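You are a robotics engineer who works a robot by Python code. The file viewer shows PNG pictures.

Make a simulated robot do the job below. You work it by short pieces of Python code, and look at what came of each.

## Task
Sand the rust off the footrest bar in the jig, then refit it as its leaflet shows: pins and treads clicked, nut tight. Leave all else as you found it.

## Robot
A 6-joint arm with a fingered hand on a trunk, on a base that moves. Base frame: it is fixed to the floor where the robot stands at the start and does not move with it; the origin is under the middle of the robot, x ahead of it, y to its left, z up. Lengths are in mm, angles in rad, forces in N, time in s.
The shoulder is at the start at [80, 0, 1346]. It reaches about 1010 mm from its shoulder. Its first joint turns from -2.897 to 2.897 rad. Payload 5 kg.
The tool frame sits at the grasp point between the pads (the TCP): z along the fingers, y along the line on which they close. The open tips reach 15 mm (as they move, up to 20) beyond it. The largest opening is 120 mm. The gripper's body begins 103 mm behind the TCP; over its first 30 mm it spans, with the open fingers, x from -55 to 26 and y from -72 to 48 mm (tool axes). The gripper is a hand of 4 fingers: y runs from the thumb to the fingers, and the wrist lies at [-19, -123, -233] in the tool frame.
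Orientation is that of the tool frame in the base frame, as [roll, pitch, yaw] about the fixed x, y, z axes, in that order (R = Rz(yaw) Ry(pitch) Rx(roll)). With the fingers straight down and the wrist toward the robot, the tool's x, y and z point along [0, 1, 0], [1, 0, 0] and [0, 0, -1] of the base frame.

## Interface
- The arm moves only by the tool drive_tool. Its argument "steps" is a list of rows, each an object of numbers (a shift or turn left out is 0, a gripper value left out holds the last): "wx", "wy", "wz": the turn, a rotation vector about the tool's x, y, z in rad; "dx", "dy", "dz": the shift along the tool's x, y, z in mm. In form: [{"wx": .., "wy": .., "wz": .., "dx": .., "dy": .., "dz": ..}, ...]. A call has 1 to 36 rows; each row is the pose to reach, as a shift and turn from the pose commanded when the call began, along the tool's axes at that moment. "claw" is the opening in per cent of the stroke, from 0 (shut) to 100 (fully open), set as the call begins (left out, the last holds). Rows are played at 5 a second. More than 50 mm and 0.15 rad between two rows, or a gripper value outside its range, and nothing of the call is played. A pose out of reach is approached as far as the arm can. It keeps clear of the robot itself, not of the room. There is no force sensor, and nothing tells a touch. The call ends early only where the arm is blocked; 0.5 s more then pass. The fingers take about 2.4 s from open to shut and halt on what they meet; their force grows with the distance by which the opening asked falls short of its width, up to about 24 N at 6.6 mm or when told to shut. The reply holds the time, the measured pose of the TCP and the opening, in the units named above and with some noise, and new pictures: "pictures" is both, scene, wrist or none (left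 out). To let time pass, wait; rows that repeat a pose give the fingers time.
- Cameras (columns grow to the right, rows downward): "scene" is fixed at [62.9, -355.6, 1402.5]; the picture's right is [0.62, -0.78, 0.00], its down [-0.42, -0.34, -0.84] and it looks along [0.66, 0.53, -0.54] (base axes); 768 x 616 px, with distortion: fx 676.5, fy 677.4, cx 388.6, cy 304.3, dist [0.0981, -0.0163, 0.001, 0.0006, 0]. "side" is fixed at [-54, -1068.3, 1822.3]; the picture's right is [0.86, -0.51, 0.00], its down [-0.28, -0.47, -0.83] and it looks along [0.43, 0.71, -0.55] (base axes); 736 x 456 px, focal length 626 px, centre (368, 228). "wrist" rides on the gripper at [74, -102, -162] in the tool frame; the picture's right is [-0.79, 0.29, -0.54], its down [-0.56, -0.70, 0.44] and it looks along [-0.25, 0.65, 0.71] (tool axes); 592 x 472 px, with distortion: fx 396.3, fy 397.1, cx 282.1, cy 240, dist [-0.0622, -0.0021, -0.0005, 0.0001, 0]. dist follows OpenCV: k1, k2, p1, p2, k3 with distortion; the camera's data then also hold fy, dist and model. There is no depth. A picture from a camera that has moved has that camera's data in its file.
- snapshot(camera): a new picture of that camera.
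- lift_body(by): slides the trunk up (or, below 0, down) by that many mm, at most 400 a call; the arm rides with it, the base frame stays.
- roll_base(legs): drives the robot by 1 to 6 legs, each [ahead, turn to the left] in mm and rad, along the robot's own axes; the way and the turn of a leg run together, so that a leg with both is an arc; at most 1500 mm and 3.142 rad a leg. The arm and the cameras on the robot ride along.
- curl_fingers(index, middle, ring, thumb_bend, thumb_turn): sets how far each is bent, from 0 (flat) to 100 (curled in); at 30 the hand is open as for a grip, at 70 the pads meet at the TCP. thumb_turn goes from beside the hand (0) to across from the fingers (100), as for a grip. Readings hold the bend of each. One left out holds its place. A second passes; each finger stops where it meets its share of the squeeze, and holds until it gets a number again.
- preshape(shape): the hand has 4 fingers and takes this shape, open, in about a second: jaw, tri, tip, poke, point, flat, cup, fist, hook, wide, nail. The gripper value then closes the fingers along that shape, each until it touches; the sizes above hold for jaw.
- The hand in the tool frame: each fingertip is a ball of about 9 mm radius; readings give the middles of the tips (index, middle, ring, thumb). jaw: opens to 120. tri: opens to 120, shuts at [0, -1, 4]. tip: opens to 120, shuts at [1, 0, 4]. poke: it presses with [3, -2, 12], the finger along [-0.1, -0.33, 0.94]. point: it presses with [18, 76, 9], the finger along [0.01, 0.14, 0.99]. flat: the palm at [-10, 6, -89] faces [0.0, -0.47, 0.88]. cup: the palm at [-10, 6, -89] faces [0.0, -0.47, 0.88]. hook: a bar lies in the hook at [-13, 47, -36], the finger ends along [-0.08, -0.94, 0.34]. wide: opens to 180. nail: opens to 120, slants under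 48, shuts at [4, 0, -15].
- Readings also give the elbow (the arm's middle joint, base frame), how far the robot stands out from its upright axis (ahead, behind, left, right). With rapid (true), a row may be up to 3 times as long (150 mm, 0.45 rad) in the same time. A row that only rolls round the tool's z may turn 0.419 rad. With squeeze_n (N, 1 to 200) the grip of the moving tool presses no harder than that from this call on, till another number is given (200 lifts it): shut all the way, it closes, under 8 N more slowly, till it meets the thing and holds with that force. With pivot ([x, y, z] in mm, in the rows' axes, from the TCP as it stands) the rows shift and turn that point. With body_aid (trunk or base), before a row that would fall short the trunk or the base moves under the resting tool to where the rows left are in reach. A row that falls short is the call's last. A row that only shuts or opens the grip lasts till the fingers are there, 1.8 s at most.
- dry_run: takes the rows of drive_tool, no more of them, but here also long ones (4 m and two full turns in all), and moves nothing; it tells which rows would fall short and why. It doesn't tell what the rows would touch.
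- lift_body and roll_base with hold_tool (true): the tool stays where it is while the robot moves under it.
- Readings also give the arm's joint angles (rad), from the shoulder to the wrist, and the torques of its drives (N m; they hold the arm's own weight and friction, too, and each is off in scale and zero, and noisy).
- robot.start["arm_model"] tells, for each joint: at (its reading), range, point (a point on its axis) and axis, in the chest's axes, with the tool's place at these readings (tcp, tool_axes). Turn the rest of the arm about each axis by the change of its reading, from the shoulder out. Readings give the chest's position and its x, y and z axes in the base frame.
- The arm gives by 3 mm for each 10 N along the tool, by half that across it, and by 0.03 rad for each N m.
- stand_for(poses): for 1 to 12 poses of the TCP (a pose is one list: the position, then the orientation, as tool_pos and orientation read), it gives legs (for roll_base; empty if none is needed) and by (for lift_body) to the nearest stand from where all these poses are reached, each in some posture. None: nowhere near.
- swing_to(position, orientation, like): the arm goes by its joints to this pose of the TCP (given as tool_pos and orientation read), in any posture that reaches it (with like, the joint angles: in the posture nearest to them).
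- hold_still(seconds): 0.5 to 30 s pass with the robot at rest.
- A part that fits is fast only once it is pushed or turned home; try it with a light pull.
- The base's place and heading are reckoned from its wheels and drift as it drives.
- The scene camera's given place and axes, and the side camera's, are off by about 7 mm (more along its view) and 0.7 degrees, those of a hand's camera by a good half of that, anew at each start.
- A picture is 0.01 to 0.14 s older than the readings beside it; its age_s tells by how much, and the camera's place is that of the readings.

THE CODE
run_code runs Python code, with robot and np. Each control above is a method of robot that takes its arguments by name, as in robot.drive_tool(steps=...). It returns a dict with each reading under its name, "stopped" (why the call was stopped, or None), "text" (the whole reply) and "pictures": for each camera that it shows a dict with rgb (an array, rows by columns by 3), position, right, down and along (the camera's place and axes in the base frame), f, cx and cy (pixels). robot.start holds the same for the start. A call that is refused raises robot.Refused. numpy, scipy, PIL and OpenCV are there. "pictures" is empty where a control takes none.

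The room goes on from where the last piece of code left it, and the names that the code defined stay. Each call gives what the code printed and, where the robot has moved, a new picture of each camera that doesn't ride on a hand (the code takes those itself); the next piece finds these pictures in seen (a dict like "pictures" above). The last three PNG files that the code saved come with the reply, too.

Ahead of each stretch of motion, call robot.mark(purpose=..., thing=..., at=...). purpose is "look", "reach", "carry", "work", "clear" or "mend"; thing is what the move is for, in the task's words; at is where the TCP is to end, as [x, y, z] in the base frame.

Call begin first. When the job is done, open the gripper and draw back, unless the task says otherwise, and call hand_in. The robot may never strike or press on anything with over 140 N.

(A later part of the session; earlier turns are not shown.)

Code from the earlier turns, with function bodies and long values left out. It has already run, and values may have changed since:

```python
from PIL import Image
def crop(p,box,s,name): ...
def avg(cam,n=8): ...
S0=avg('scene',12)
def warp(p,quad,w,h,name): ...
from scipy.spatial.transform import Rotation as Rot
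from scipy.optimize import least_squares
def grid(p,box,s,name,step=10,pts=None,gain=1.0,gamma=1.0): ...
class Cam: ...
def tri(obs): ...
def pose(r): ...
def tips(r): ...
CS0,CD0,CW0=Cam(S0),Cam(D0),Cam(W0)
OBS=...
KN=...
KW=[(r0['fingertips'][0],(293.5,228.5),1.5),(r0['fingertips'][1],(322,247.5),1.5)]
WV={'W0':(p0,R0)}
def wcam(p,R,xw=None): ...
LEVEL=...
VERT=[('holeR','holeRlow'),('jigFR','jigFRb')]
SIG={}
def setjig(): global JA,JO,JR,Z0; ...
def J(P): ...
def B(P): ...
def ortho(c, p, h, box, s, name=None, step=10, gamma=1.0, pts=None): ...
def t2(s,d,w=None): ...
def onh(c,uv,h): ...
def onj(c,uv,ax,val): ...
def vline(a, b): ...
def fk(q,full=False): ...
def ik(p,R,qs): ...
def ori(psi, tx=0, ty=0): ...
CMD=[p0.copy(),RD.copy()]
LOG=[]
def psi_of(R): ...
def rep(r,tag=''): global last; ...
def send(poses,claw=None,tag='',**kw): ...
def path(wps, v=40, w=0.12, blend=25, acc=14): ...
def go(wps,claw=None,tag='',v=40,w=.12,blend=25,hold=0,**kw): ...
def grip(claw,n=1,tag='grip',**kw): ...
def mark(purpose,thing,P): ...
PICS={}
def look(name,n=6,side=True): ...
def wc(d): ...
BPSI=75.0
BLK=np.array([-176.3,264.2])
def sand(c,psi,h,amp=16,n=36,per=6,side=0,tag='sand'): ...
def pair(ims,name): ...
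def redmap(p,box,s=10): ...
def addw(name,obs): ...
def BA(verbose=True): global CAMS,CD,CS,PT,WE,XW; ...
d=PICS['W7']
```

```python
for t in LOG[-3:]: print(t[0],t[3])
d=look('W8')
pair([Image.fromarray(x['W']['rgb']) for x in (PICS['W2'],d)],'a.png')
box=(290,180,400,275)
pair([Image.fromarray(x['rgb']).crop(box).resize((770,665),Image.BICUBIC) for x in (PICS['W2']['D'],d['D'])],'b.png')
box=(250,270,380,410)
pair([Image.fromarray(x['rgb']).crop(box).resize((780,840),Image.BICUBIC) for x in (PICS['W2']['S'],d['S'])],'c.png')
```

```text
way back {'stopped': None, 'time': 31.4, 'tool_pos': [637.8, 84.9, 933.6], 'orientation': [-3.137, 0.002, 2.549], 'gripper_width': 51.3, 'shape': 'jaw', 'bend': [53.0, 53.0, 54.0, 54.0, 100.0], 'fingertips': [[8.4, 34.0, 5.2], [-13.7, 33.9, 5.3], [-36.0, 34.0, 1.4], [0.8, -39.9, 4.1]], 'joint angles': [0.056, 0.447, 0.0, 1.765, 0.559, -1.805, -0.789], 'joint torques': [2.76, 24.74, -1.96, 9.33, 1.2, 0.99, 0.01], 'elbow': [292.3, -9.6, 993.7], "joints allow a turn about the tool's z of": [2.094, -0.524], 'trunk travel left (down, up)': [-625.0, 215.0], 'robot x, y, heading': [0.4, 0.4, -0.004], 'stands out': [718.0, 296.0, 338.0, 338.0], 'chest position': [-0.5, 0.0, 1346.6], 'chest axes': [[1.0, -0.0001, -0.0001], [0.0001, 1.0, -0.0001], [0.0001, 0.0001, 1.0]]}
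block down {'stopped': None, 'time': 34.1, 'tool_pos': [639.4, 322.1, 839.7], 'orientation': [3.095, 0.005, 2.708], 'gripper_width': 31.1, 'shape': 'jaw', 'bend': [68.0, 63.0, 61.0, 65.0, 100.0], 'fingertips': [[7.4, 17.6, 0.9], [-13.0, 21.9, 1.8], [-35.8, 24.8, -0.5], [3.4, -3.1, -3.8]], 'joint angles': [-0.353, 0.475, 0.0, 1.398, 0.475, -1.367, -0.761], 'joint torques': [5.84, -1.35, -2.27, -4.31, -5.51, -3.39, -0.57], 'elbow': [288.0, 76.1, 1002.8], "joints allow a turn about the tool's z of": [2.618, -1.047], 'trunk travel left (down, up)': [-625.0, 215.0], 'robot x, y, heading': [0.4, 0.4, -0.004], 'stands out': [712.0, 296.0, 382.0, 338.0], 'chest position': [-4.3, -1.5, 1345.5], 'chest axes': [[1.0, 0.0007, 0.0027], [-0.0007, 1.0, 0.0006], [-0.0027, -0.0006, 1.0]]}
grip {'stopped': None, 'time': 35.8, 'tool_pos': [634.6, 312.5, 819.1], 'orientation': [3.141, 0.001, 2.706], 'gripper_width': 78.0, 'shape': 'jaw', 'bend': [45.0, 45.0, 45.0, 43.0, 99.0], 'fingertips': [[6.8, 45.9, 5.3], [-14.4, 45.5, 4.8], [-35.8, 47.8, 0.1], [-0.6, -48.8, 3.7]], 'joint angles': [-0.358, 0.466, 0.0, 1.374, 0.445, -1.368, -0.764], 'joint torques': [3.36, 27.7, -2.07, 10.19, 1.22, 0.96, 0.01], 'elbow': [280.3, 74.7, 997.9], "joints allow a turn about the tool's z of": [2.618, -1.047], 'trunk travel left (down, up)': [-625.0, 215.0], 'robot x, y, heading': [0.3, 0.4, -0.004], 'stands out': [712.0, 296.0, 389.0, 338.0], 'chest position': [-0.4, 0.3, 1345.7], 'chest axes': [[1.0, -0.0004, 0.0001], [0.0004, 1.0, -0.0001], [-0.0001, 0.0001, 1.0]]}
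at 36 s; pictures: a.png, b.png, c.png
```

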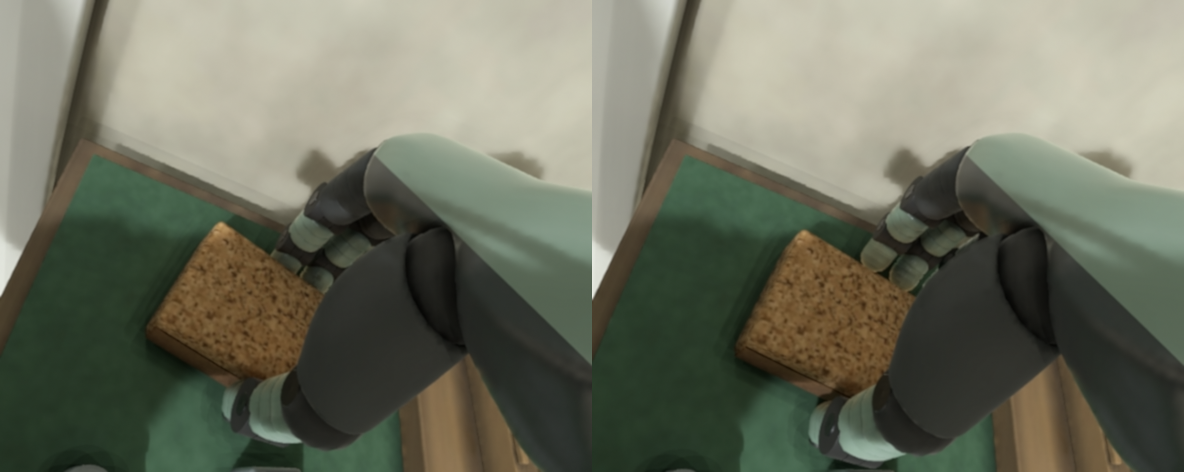

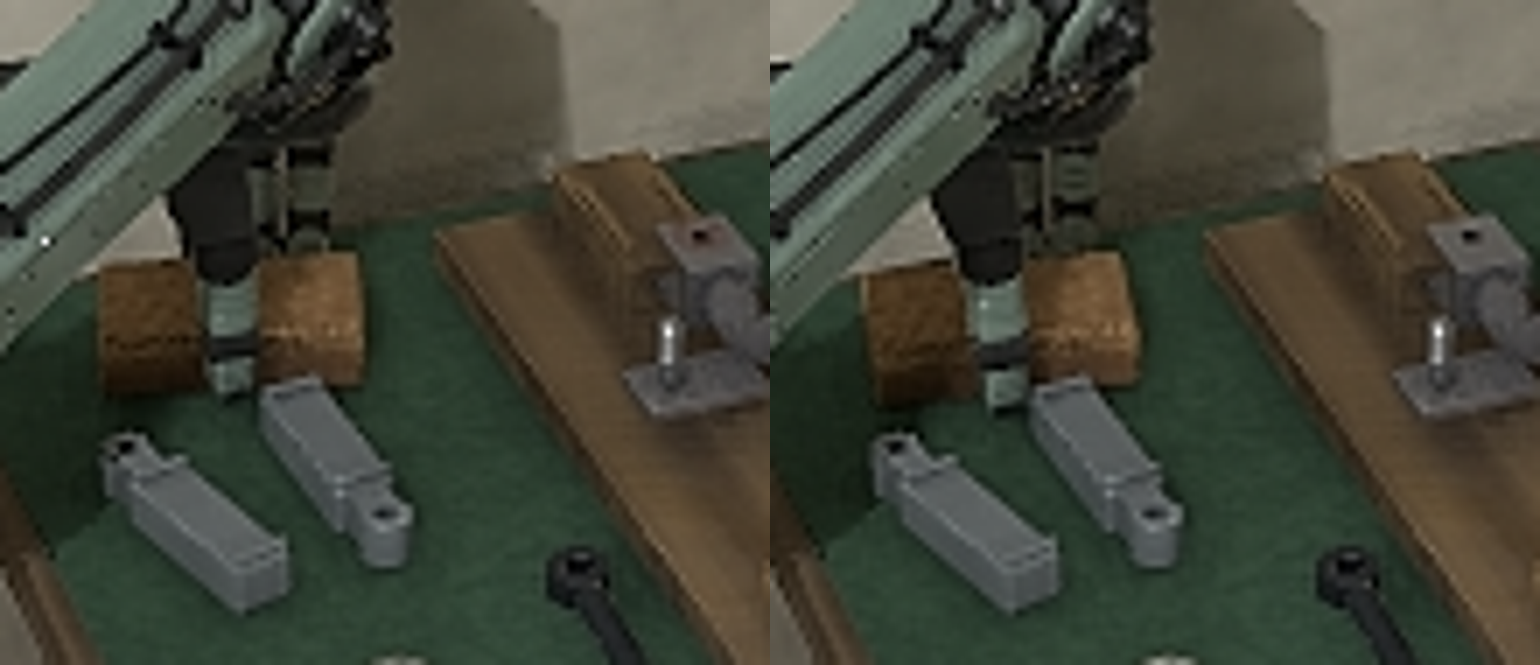

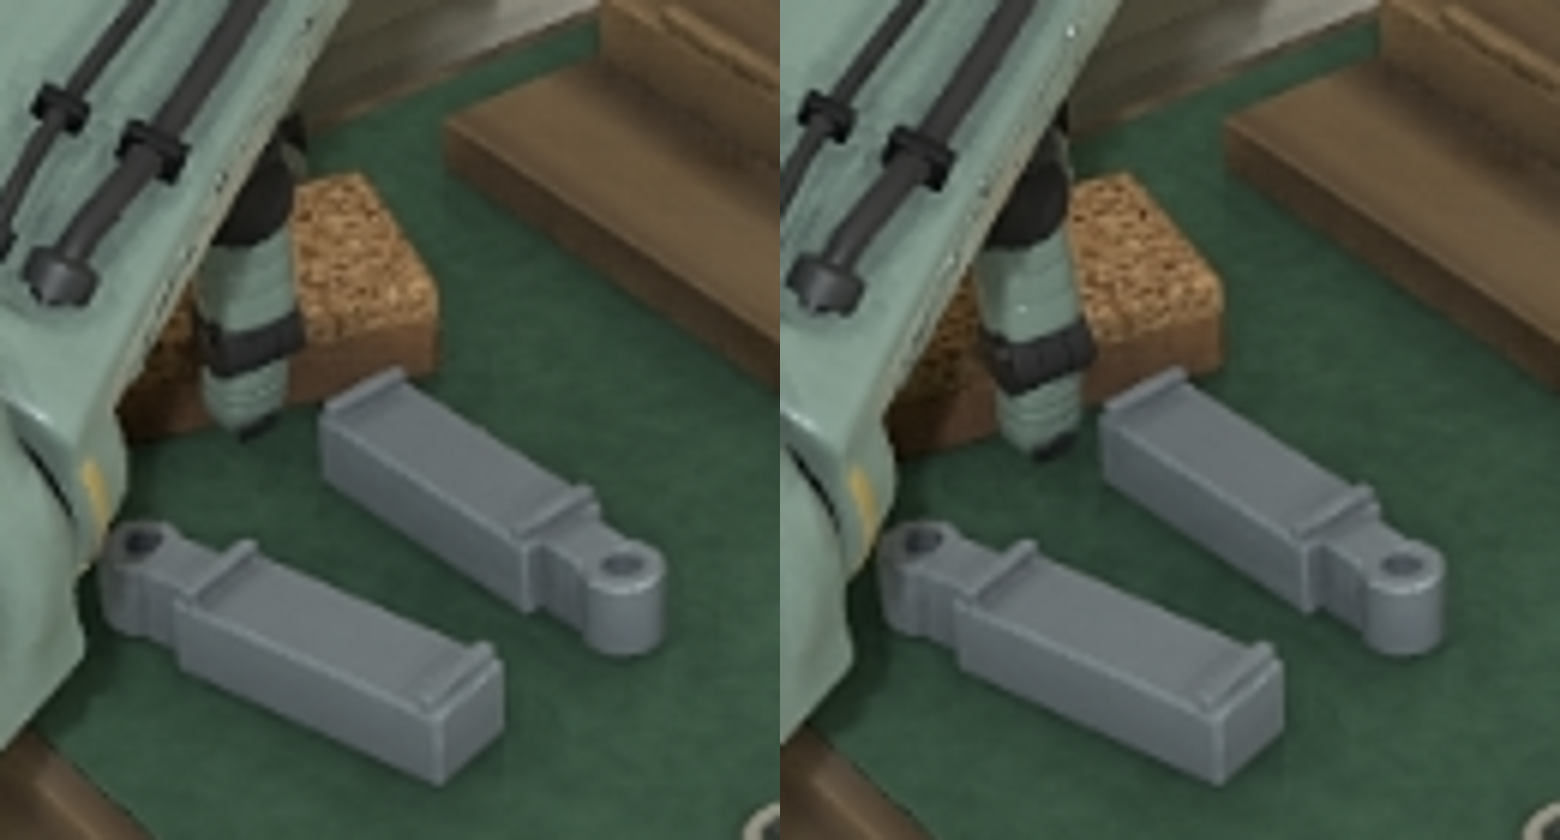

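```python
def shape(s):
    r=robot.preshape(shape=s); rep(r,'shape '+s); print(' tips',r['fingertips'],'bend',r['bend']); return r
r=go([((BLK[0],BLK[1],65),ori(BPSI),25),((-200,215,85),ori(55))],blend=25,tag='lift')
PB=np.array([-247.0,182.3]); PSB=15.8
def axx(psi): a=np.radians(psi); return np.array([-np.sin(a),np.cos(a)])
def axy(psi): a=np.radians(psi); return np.array([np.cos(a),np.sin(a)])
g=PB-55*axx(PSB); print(g)
mark('reach','right peg',(g[0],g[1],18))
r=shape('tri')
r=go([((g[0],g[1],58),ori(PSB))],claw=38,tag='over pegB',v=30,w=.09)
print(r['fingertips'],r['bend'])
d=look('W9'); Image.fromarray(d['W']['rgb']).resize((1184,944),Image.LANCZOS).save('a.png')
crop(d['D'],(270,170,400,290),7,'b.png')
```

```text
lift t 37.7 J [-201.28  214.01   85.31] psi 54.9 err [-1.28 -0.99  0.31] rot(mrad) [-2.6  4.   1.9] w 76.1 stop None
[-232.02  129.38]
shape tri t 38.6 J [-201.11  214.24   85.31] psi 54.9 err [-1.11 -0.76  0.31] rot(mrad) [-1.6  4.   0.9] w 112.7 stop None
 tips [[11.1, 66.2, 4.6], [-11.0, 68.5, 2.9], [-33.0, -8.3, -59.1], [-0.3, -69.6, 1.6]] bend [32.0, 30.0, 92.0, 33.0, 98.0]
over pegB t 41.1 J [-232.09  128.26   57.51] psi 15.4 err [-0.06 -1.12 -0.49] rot(mrad) [-0.6  3.   6.7] w 46.2 stop None
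[[10.9, 31.5, 5.0], [-10.5, 31.1, 3.9], [-32.7, -7.6, -64.4], [-0.2, -33.4, 3.8]] [55.0, 55.0, 95.0, 54.0, 100.0]
at 41 s; pictures: scene, side, a.png, b.png
```

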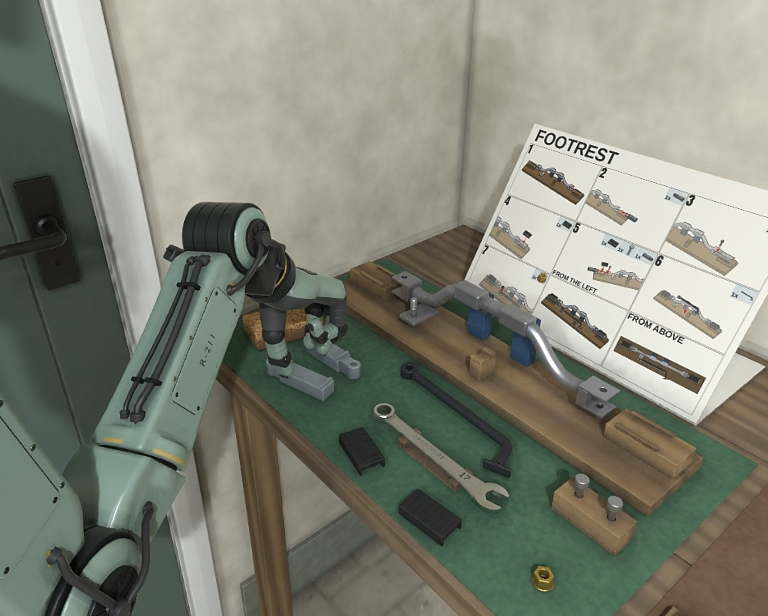

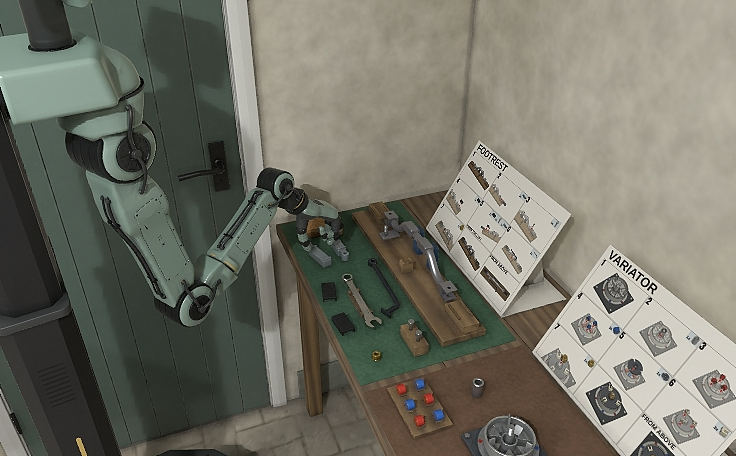

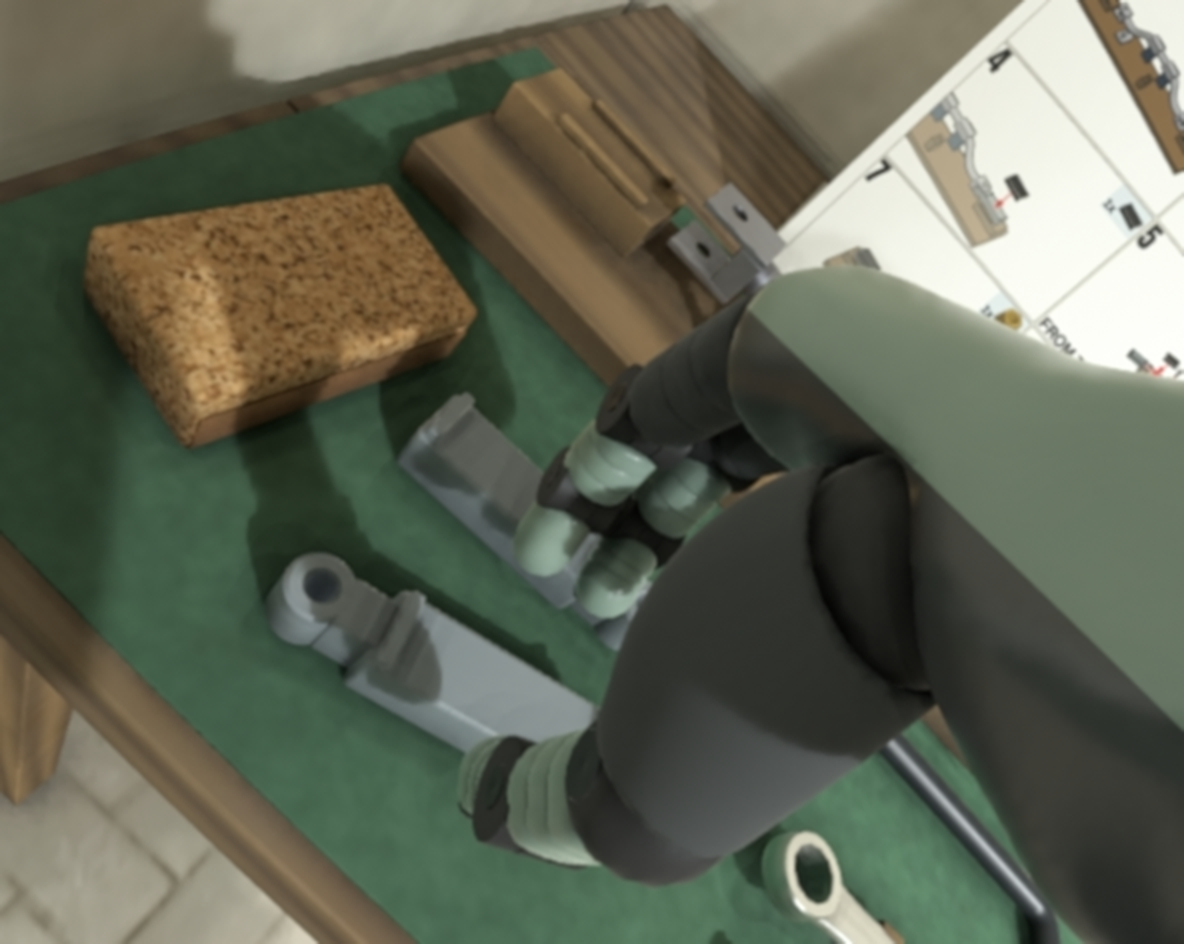

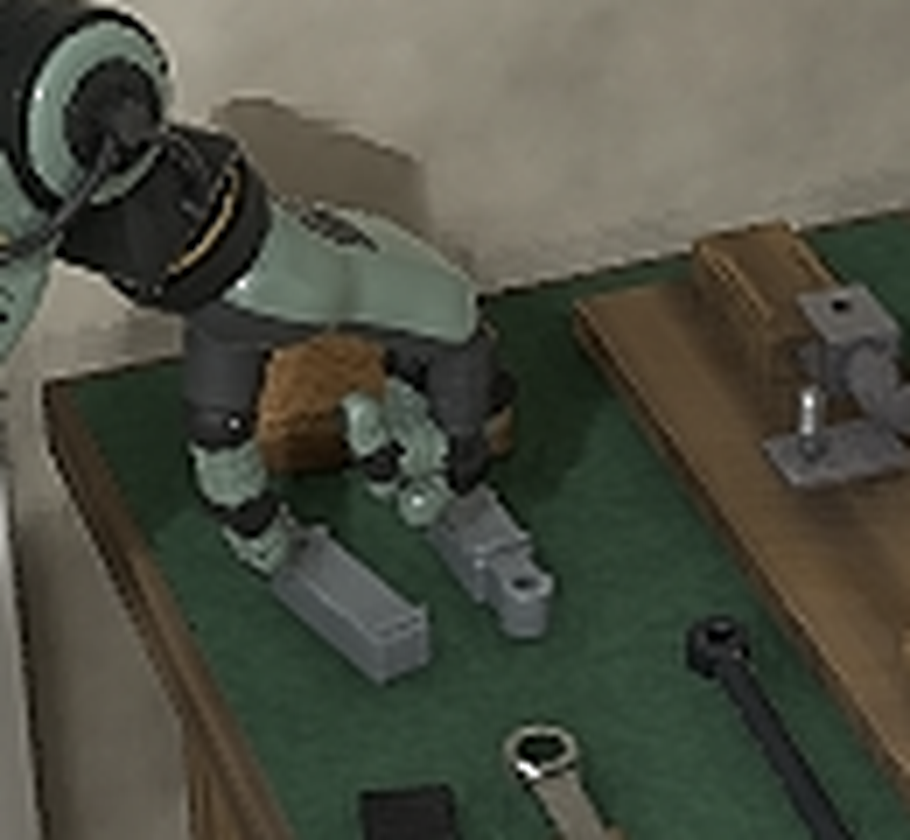

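```python
grid(d['W'],(190,10,410,160),7,'a.png',10)
grid(d['W'],(120,260,260,380),9,'b.png',10)
grid(d['W'],(370,400,460,470),10,'c.png',10)
```

```text
at 41 s; pictures: a.png, b.png, c.png
```

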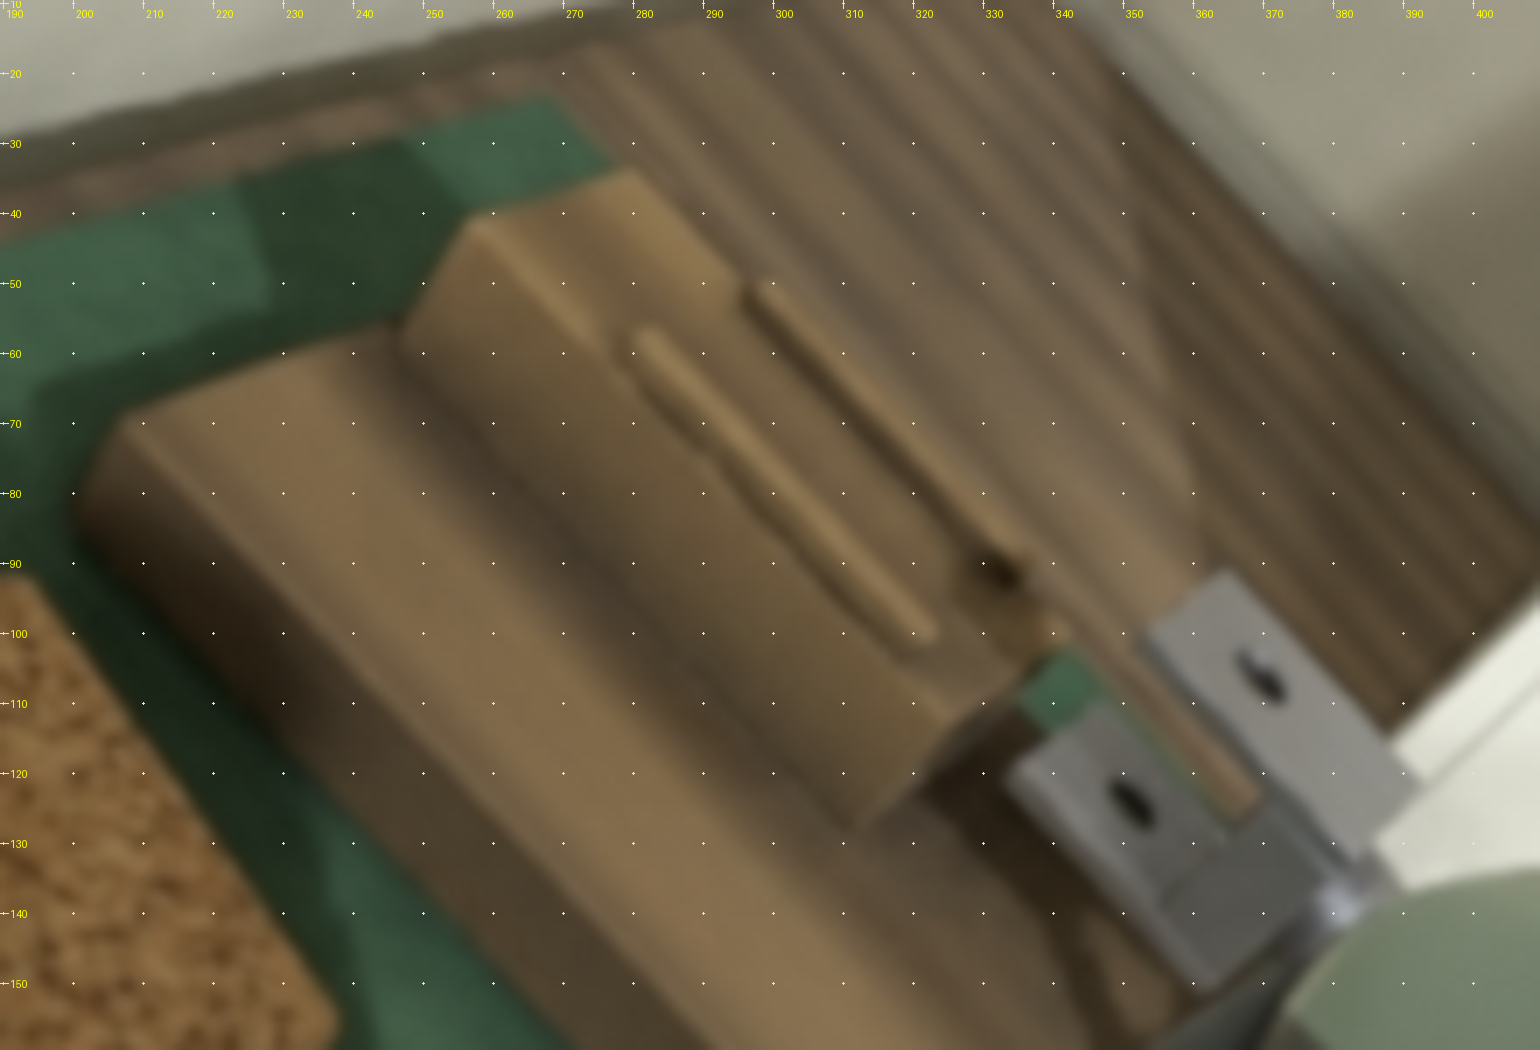

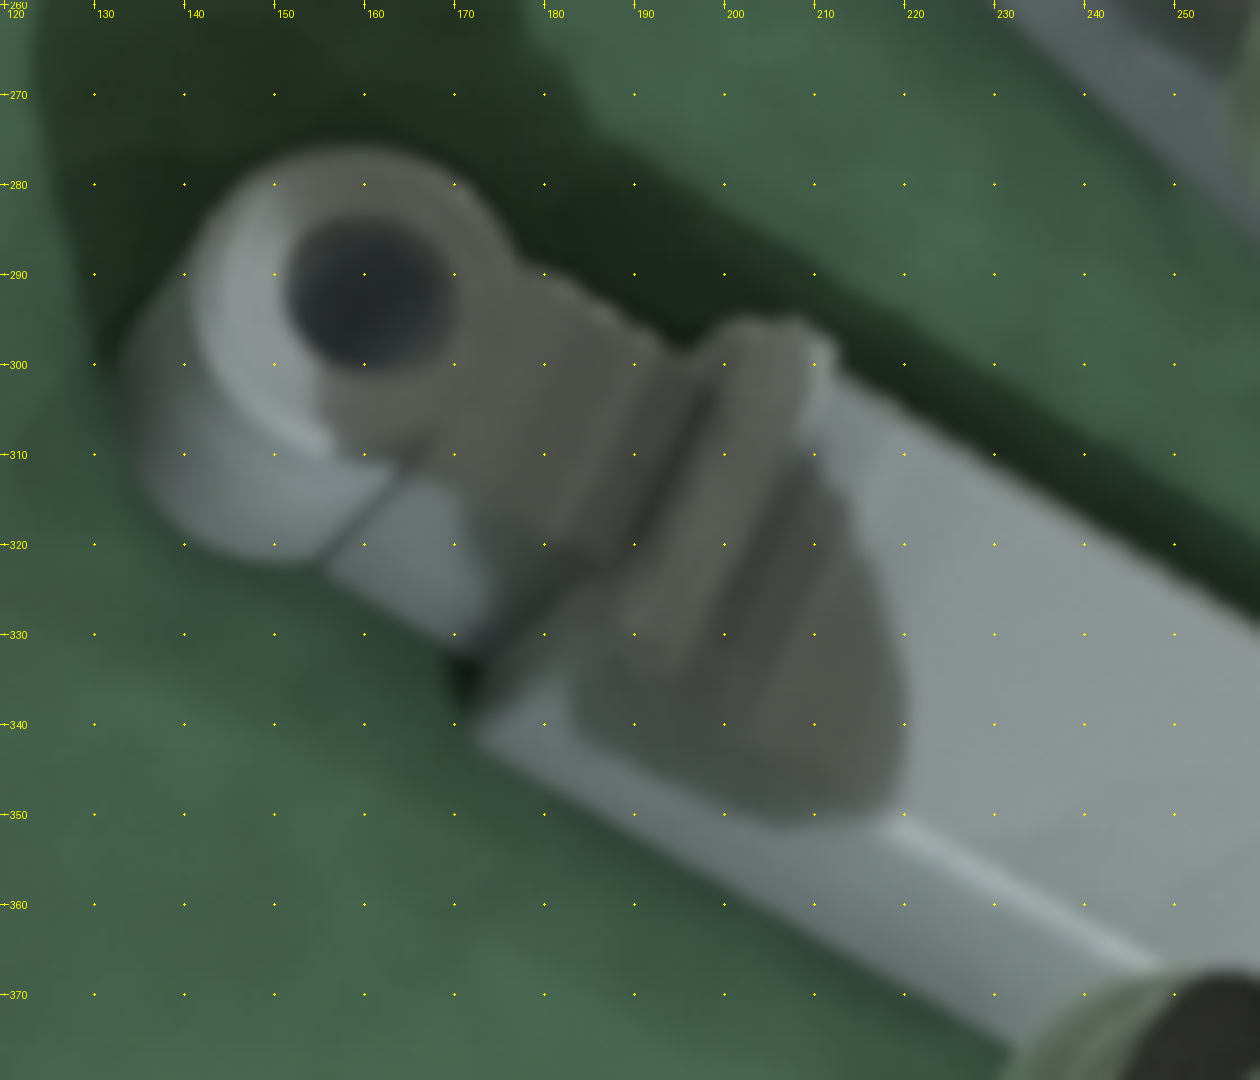

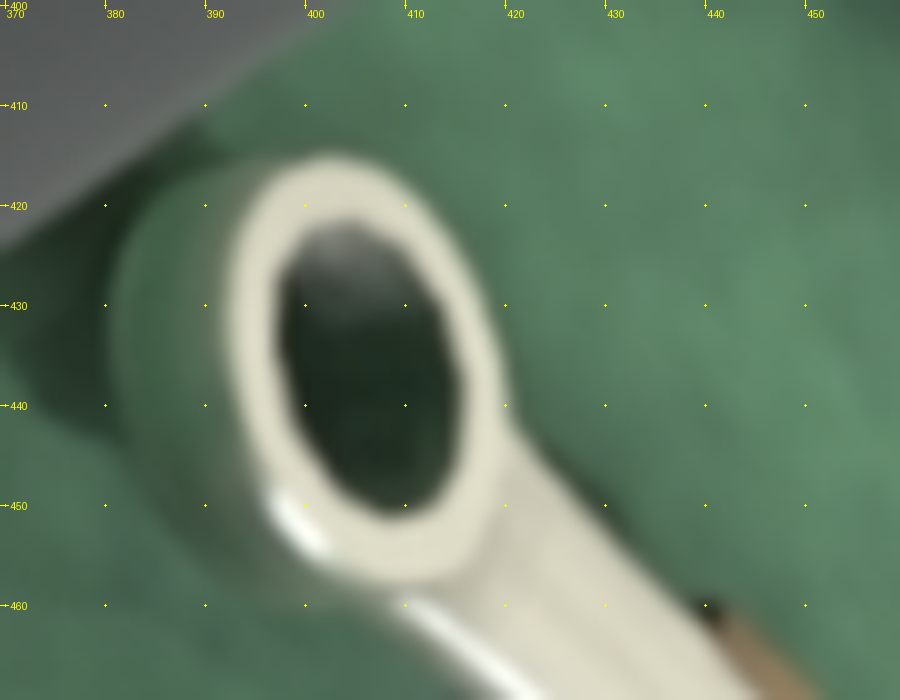

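```python
OBS['bLFR']={'S':(384.3,288.7)}
addw('W9',{'pegBh':(160.6,292.3),'holeL':(369.8,106.2),'matBL':(267.8,22.6),'jigFL':(207,69),'bLFL':(257,40.3),'ring':(406.4,436.3),'bLFR':(324.8,113.3)})
SIG['bLFR']=1.; LEVEL[3].append('bLFR')
BA()
c=CAMS['W9']; print('low hole L', onj(c,(351.3,124.3),0,J(PT['holeL'])[0]))
h=J(PT['pegBh'])[2]
a=onh(c,(216,303),h);b=onh(c,(259,329),h); print('dir',np.degrees(np.arctan2(b[0]-a[0],a[1]-b[1])))
```

```text
cost 19.866761574975886
[[ -3.55   2.14 -11.06  -0.05   0.22  -0.58]
 [  3.86   1.87  -3.6    0.12   0.32   0.15]
 [  2.57  -2.14  -0.35  -0.07   0.11   0.62]]
holeR [  -0.76 -184.55   66.34] [1.9 1.4 1.4] {'S': [0.0, 0.1], 'D': [-0.1, -0.1]}
holeRlow [  -0.83 -184.56   41.66] [1.9 1.4 1.7] {'S': [-0.1, -0.0], 'D': [0.3, 0.1]}
holeL [  0.3  178.74  66.23] [1.4 0.9 1.3] {'S': [-0.1, 0.3], 'D': [0.1, -0.1], 'W9': [0.2, -0.3]}
pegAh [-166.07  101.69   22.09] [1.  0.9 1.3] {'S': [0.3, -0.2], 'D': [0.3, -0.0], 'W7': [-0.4, -0.2]}
pegBh [-247.14  182.11   22.25] [0.8 0.7 1.1] {'S': [-0.2, 0.1], 'D': [0.2, -0.3], 'W7': [0.3, 0.2], 'W9': [-0.1, 0.2]}
pegBc [-230.85   88.49   -0.66] [1.2 1.5 1.4] {'S': [0.1, -0.0], 'D': [-0.3, -0.0]}
eye [-104.74   52.42   13.43] [1.3 1.6 1.8] {'S': [0.1, 0.1], 'D': [-0.2, 0.2], 'W6': [0.1, -0.2]}
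ring [-196.99    0.91   21.96] [1.1 1.  1.4] {'S': [0.3, 0.1], 'D': [-0.1, -0.1], 'W0': [0.4, -0.2], 'W7': [-0.4, -0.1], 'W9': [-0.1, -0.3]}
nut [-228.53 -276.12   11.43] [2.1 1.7 2.6] {'S': [0.0, -0.0], 'D': [-0.0, 0.0]}
pin1 [-130.3  -246.59   51.92] [2.  1.6 1.9] {'S': [-0.0, 0.0], 'D': [0.1, -0.0]}
pin2 [-129.98 -286.4    51.85] [2.1 1.6 1.9] {'S': [0.0, -0.0], 'D': [-0.1, 0.0]}
jigFR [ -73.95 -301.03   16.86] [1.7 1.5 1.4] {'S': [0.0, -0.0], 'D': [0.4, -0.2]}
jigFRb [ -73.76 -301.05   -0.22] [1.7 1.5 1.3] {'S': [-0.3, 0.3], 'D': [0.3, 0.1]}
jigBR [  38.63 -302.11   16.93] [2.1 1.6 1.4] {'S': [0.1, -0.0], 'D': [-0.1, -0.1]}
jigFL [-73.06 295.98  17.11] [0.9 0.9 1.3] {'S': [-0.2, 0.1], 'D': [-0.0, -0.4], 'W3': [0.8, 0.6], 'W5': [-0.4, -0.7], 'W7': [-0.1, 0.3], 'W9': [-0.2, 0.4]}
bRFR [ -21.   -296.94   39.46] [2.  1.6 1.5] {'S': [0.1, 0.2], 'D': [-0.0, -0.6]}
bRBR [  21.16 -297.31   39.49] [2.1 1.6 1.5] {'S': [0.1, -0.0], 'D': [-0.1, -0.0]}
bRFL [ -21.43 -207.09   39.67] [1.9 1.5 1.5] {'S': [-0.1, 0.1], 'D': [0.3, 0.1]}
bLFL [-19.43 291.71  39.58] [1.1 1.  1.4] {'S': [0.2, 0.2], 'D': [0.1, -0.6], 'W3': [-0.2, 0.7], 'W5': [0.3, -0.9], 'W7': [-0.3, -0.1], 'W9': [-0.1, 0.3]}
leafTL [258.83 155.86 263.1 ] [2.4 1.5 1.7] {'S': [-0.2, -0.4], 'D': [0.2, 0.3], 'W0': [-0.1, 0.3]}
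leafBR [ 107.79 -262.55   -1.71] [2.8 1.7 2.5] {'S': [0.0, -0.0], 'D': [-0.0, 0.1]}
matBL [100.72 336.33  -0.79] [1.8 1.2 1.4] {'S': [0.3, -0.2], 'D': [-0.5, -0.0], 'W0': [0.4, 0.1], 'W9': [-0.3, -0.1]}
stud [-42.38 112.19  74.62] [3.6 3.1 3.1] {'S': [-0.0, -0.0], 'D': [-0.0, 0.1]}
seam [ -96.22 -342.39   -0.77] [1.8 1.6 1.4] {'S': [0.2, -0.2], 'D': [-0.5, 0.0]}
tr1 [-278.11  -47.99   -0.54] [1.2 1.5 1.4] {'S': [-0.1, -0.1], 'D': [0.2, 0.3]}
tr2 [-275.22 -180.6    -0.59] [1.3 1.5 1.4] {'S': [-0.0, -0.0], 'D': [0.0, 0.1]}
pinblk [-146.24 -305.71   -0.58] [1.7 1.6 1.4] {'S': [-0.0, -0.0], 'D': [0.0, 0.1]}
jaw1 [-202.14 -197.89   18.5 ] [2.4 1.9 2.8] {'S': [0.0, -0.2], 'D': [-0.2, 0.5]}
matFL [-288.99  337.81   -0.69] [0.8 0.8 1.2] {'W0': [-0.1, 0.1], 'W1': [0.1, 0.5], 'W2': [0.0, -0.1], 'W7': [0.0, -0.5]}
plate [-56.03  95.69  45.75] [1.7 2.2 1.8] {'S': [0.7, 0.1], 'W6': [-0.1, -0.9]}
studb [-40.64 113.76  46.16] [1.7 2.  1.8] {'S': [-0.3, -0.1], 'W6': [-0.0, 0.5]}
cradb [-56.86 -35.6   17.11] [1.4 1.4 1.4] {'S': [-0.5, 0.6], 'W6': [0.6, 0.1]}
leafBL [ 99.62 143.44  13.53] [29.6 36.7 28. ] {'D': [-0.4, -0.2], 'W6': [0.2, 0.3]}
bLFR [-19.56 202.65  39.59] [2.2 1.3 1.5] {'S': [0.0, 0.7], 'W9': [0.1, -0.5]}
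W0 [-0.06 -0.14 -0.04  0.59 -0.08  1.37]
W1 [ 0.15 -0.27 -0.15  0.38 -0.69 -0.21]
W2 [-0.02  0.05  0.04 -0.04  0.09  0.05]
W3 [ 0.19 -0.34 -0.17  0.32 -0.66  0.2 ]
W5 [-0.06  0.4   0.26 -0.52  0.67  0.04]
W6 [ 0.17  0.01  0.06 -0.14  0.1   0.7 ]
W7 [-0.29  0.24  0.04 -0.44  1.42 -0.06]
W9 [-0.09  0.12 -0.02 -0.08 -0.28 -1.21]
low hole L [  0.3  178.83  40.5 ]
dir 15.646916603716447
at 41 s; pictures: none, as the robot has not moved
```

```python
g=J(PT['pegBh'])[:2]-55*axx(PSB)+np.array([.6,.9])
r=go([((g[0],g[1],18),ori(PSB+.2),14)],claw=34,tag='at pegB')
print(r['fingertips'])
if abs(((pose(r)[0]-CMD[0])@JR)[2])<2:
    r=grip(0,2)
d=look('W10'); Image.fromarray(d['W']['rgb']).resize((1184,944),Image.LANCZOS).save('a.png')
crop(d['S'],(230,300,380,420),7,'b.png')
```

```text
at pegB t 42.3 J [-232.37  130.55   19.31] psi 15.6 err [-0.81  0.46  1.31] rot(mrad) [-5.6  2.   7.2] w 40.9 stop None
[[10.9, 28.7, 5.2], [-11.1, 27.8, 4.5], [-32.7, -7.6, -64.4], [-0.4, -29.8, 2.7]]
grip t 44.3 J [-231.28  130.12   18.31] psi 15.6 err [0.28 0.04 0.31] rot(mrad) [2.6 4.  7.2] w 22.4 stop None
 tips [[11.1, 18.8, 4.0], [-11.3, 18.0, 4.4], [-33.1, -7.7, -72.5], [1.7, -20.3, 3.1]] bend [64.0, 64.0, 99.0, 62.0, 100.0]
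at 44 s; pictures: scene, side, a.png, b.png
```

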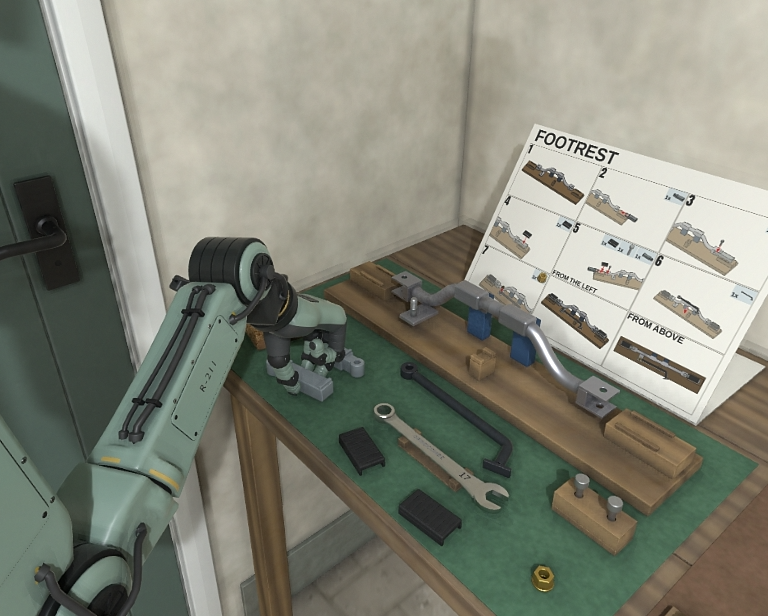

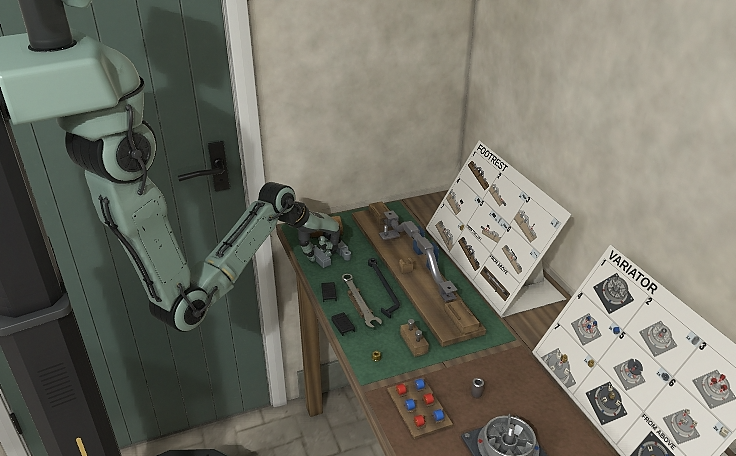

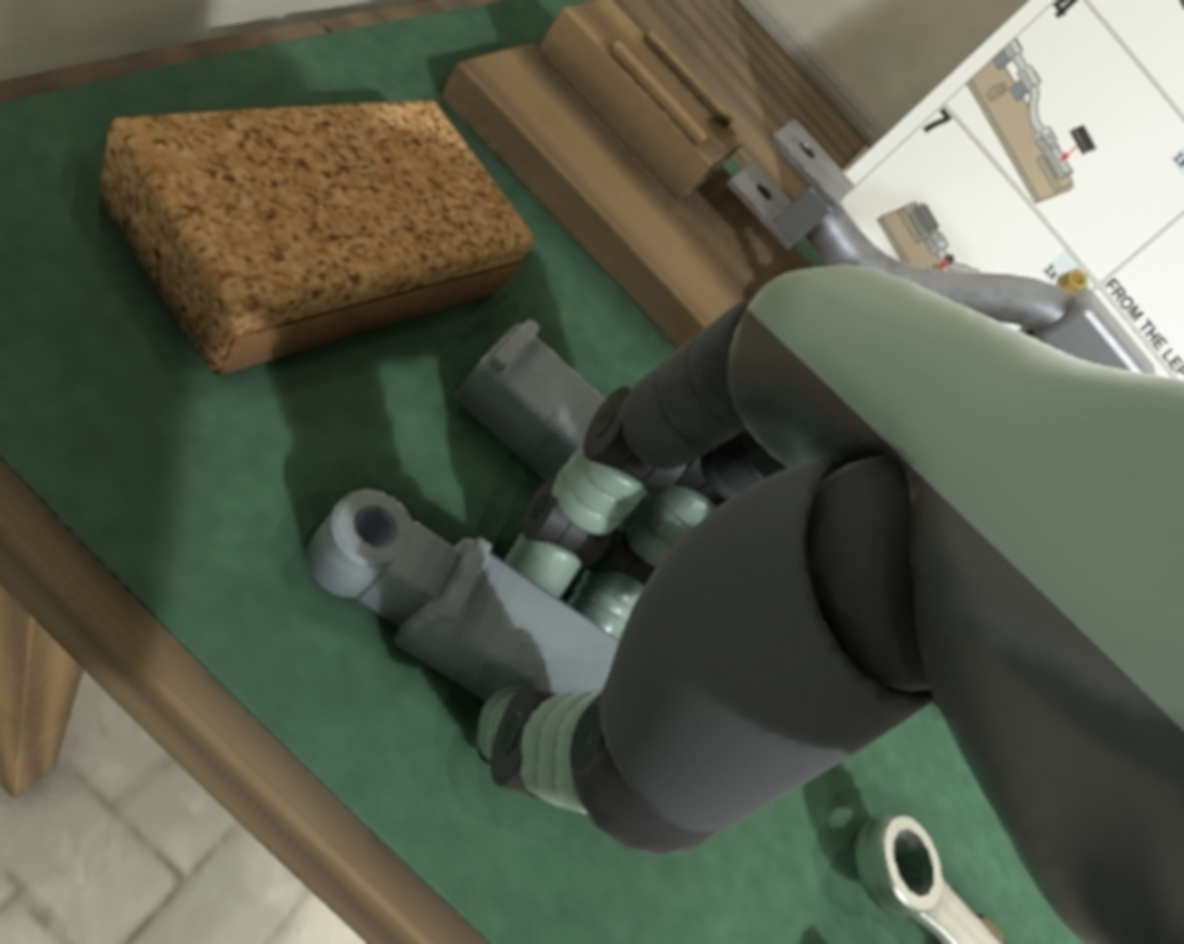

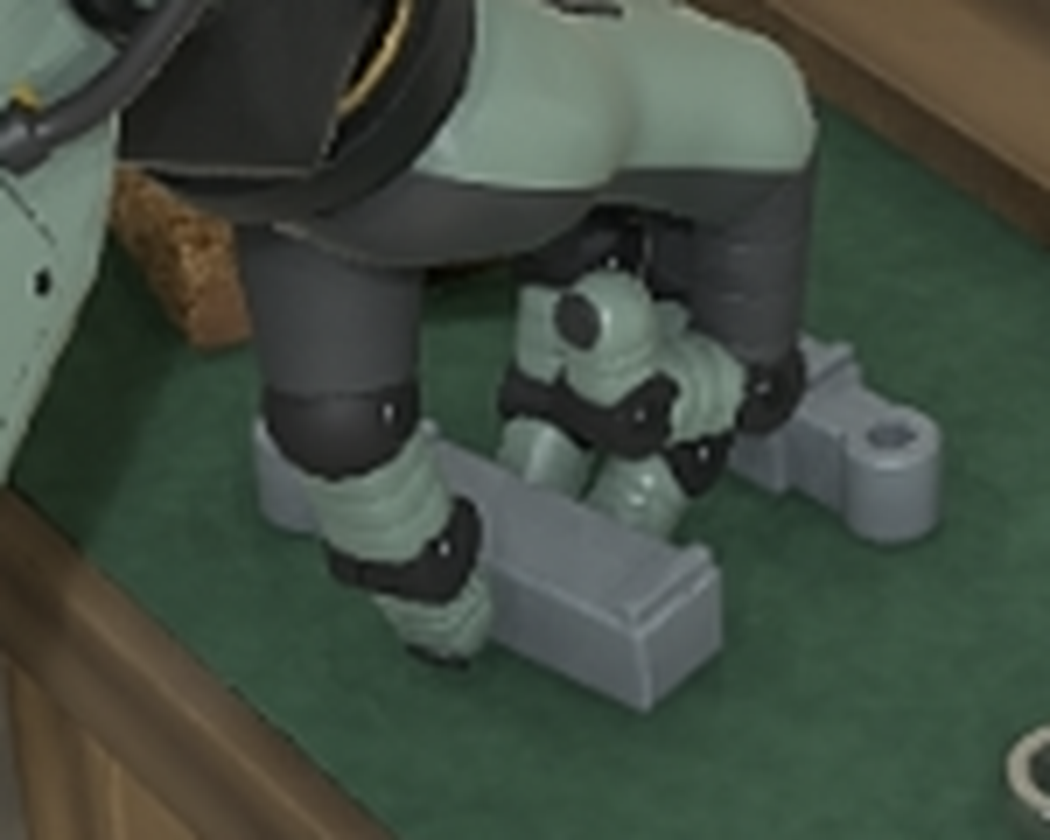

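```python
mark('carry','right peg',(-0.8,-239.5,58.5))
r=go([((g[0],g[1],80),ori(PSB),25),((-40,-262,105),ori(0)),((-0.8,-270,95),ori(0),25),((-0.8,-270,70),ori(0),15)],blend=45,tag='over supR')
print(r['fingertips'],r['joint torques'])
d=look('W11'); Image.fromarray(d['W']['rgb']).resize((1184,944),Image.LANCZOS).save('a.png')
crop(d['S'],(560,340,720,490),7,'b.png')
```

```text
over supR t 48.4 J [  -1.82 -271.29   68.41] psi 0.1 err [-1.02 -1.29 -1.59] rot(mrad) [ 0.4 -3.  -2. ] w 22.1 stop None
[[11.1, 18.8, 4.0], [-11.3, 18.0, 4.4], [-32.3, -5.3, -78.3], [1.3, -21.4, 4.0]] [2.45, 29.36, -1.71, 11.72, 0.43, 1.49, 0.02]
at 48 s; pictures: scene, side, a.png, b.png
```

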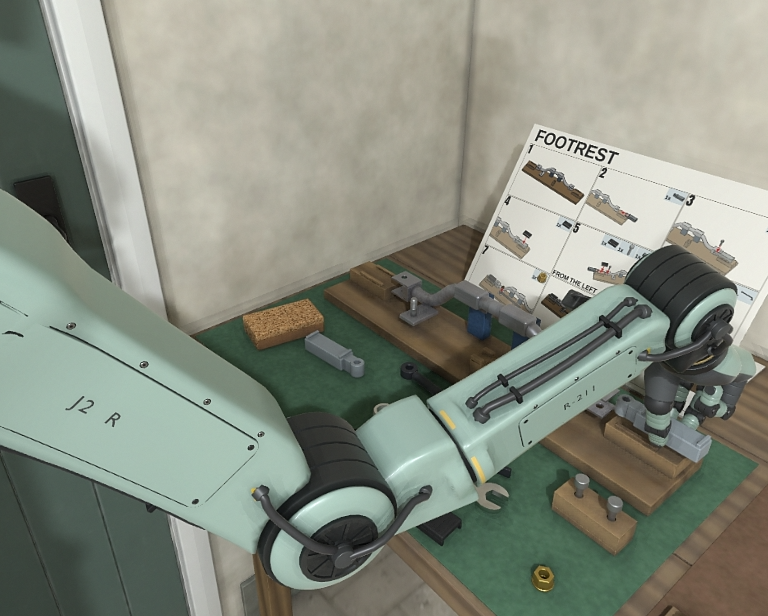

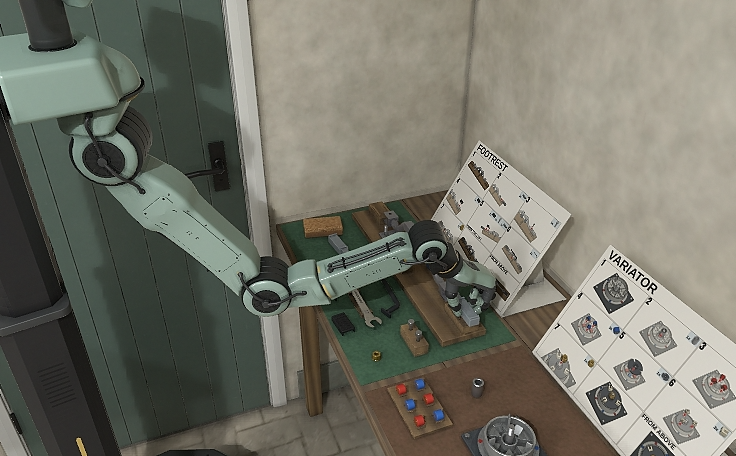

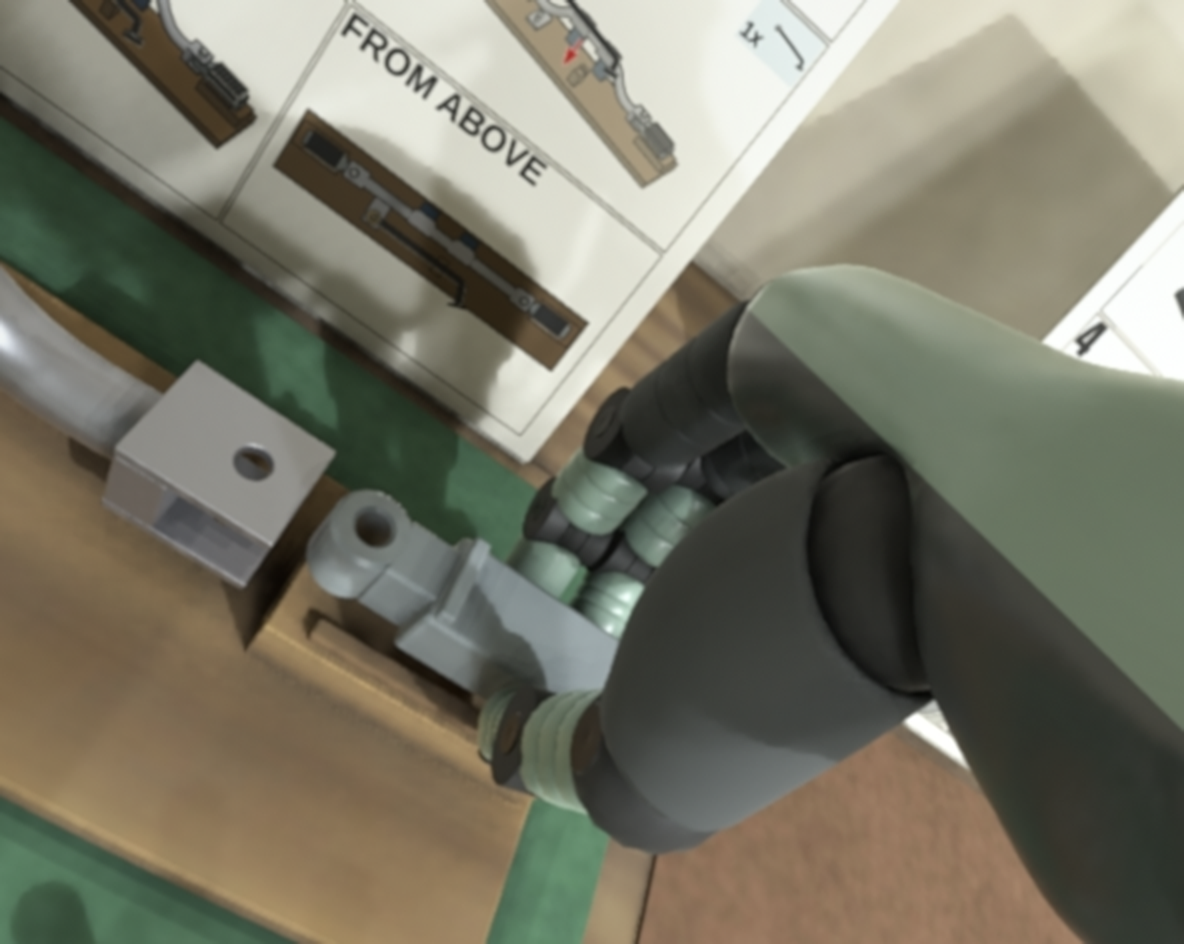

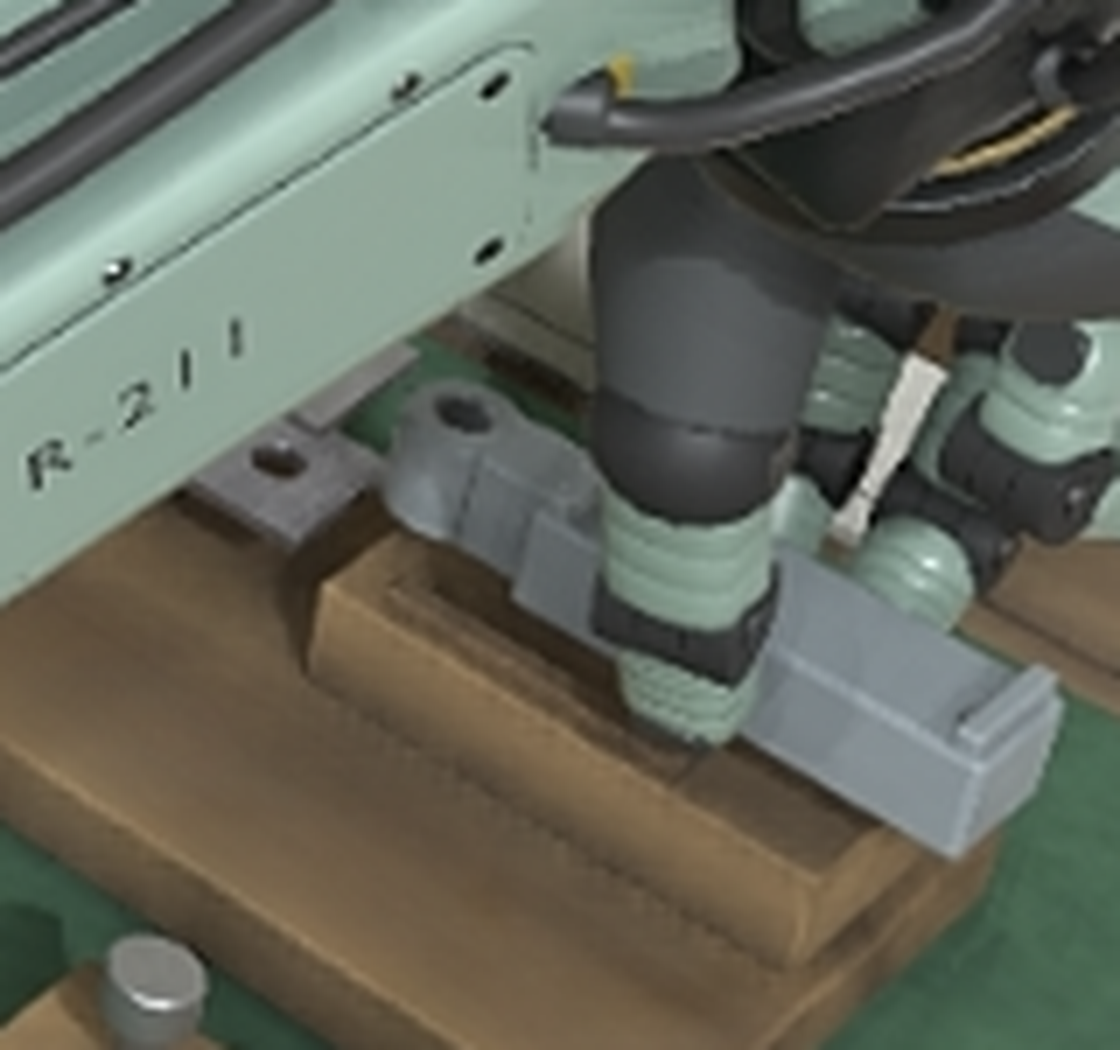

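```python
grid(d['W'],(45,170,255,330),7,'a.png',10)
grid(d['S'],(595,380,720,470),11,'b.png',5)
grid(d['W'],(90,20,350,250),5,'c.png',10)
```

```text
at 48 s; pictures: a.png, b.png, c.png
```

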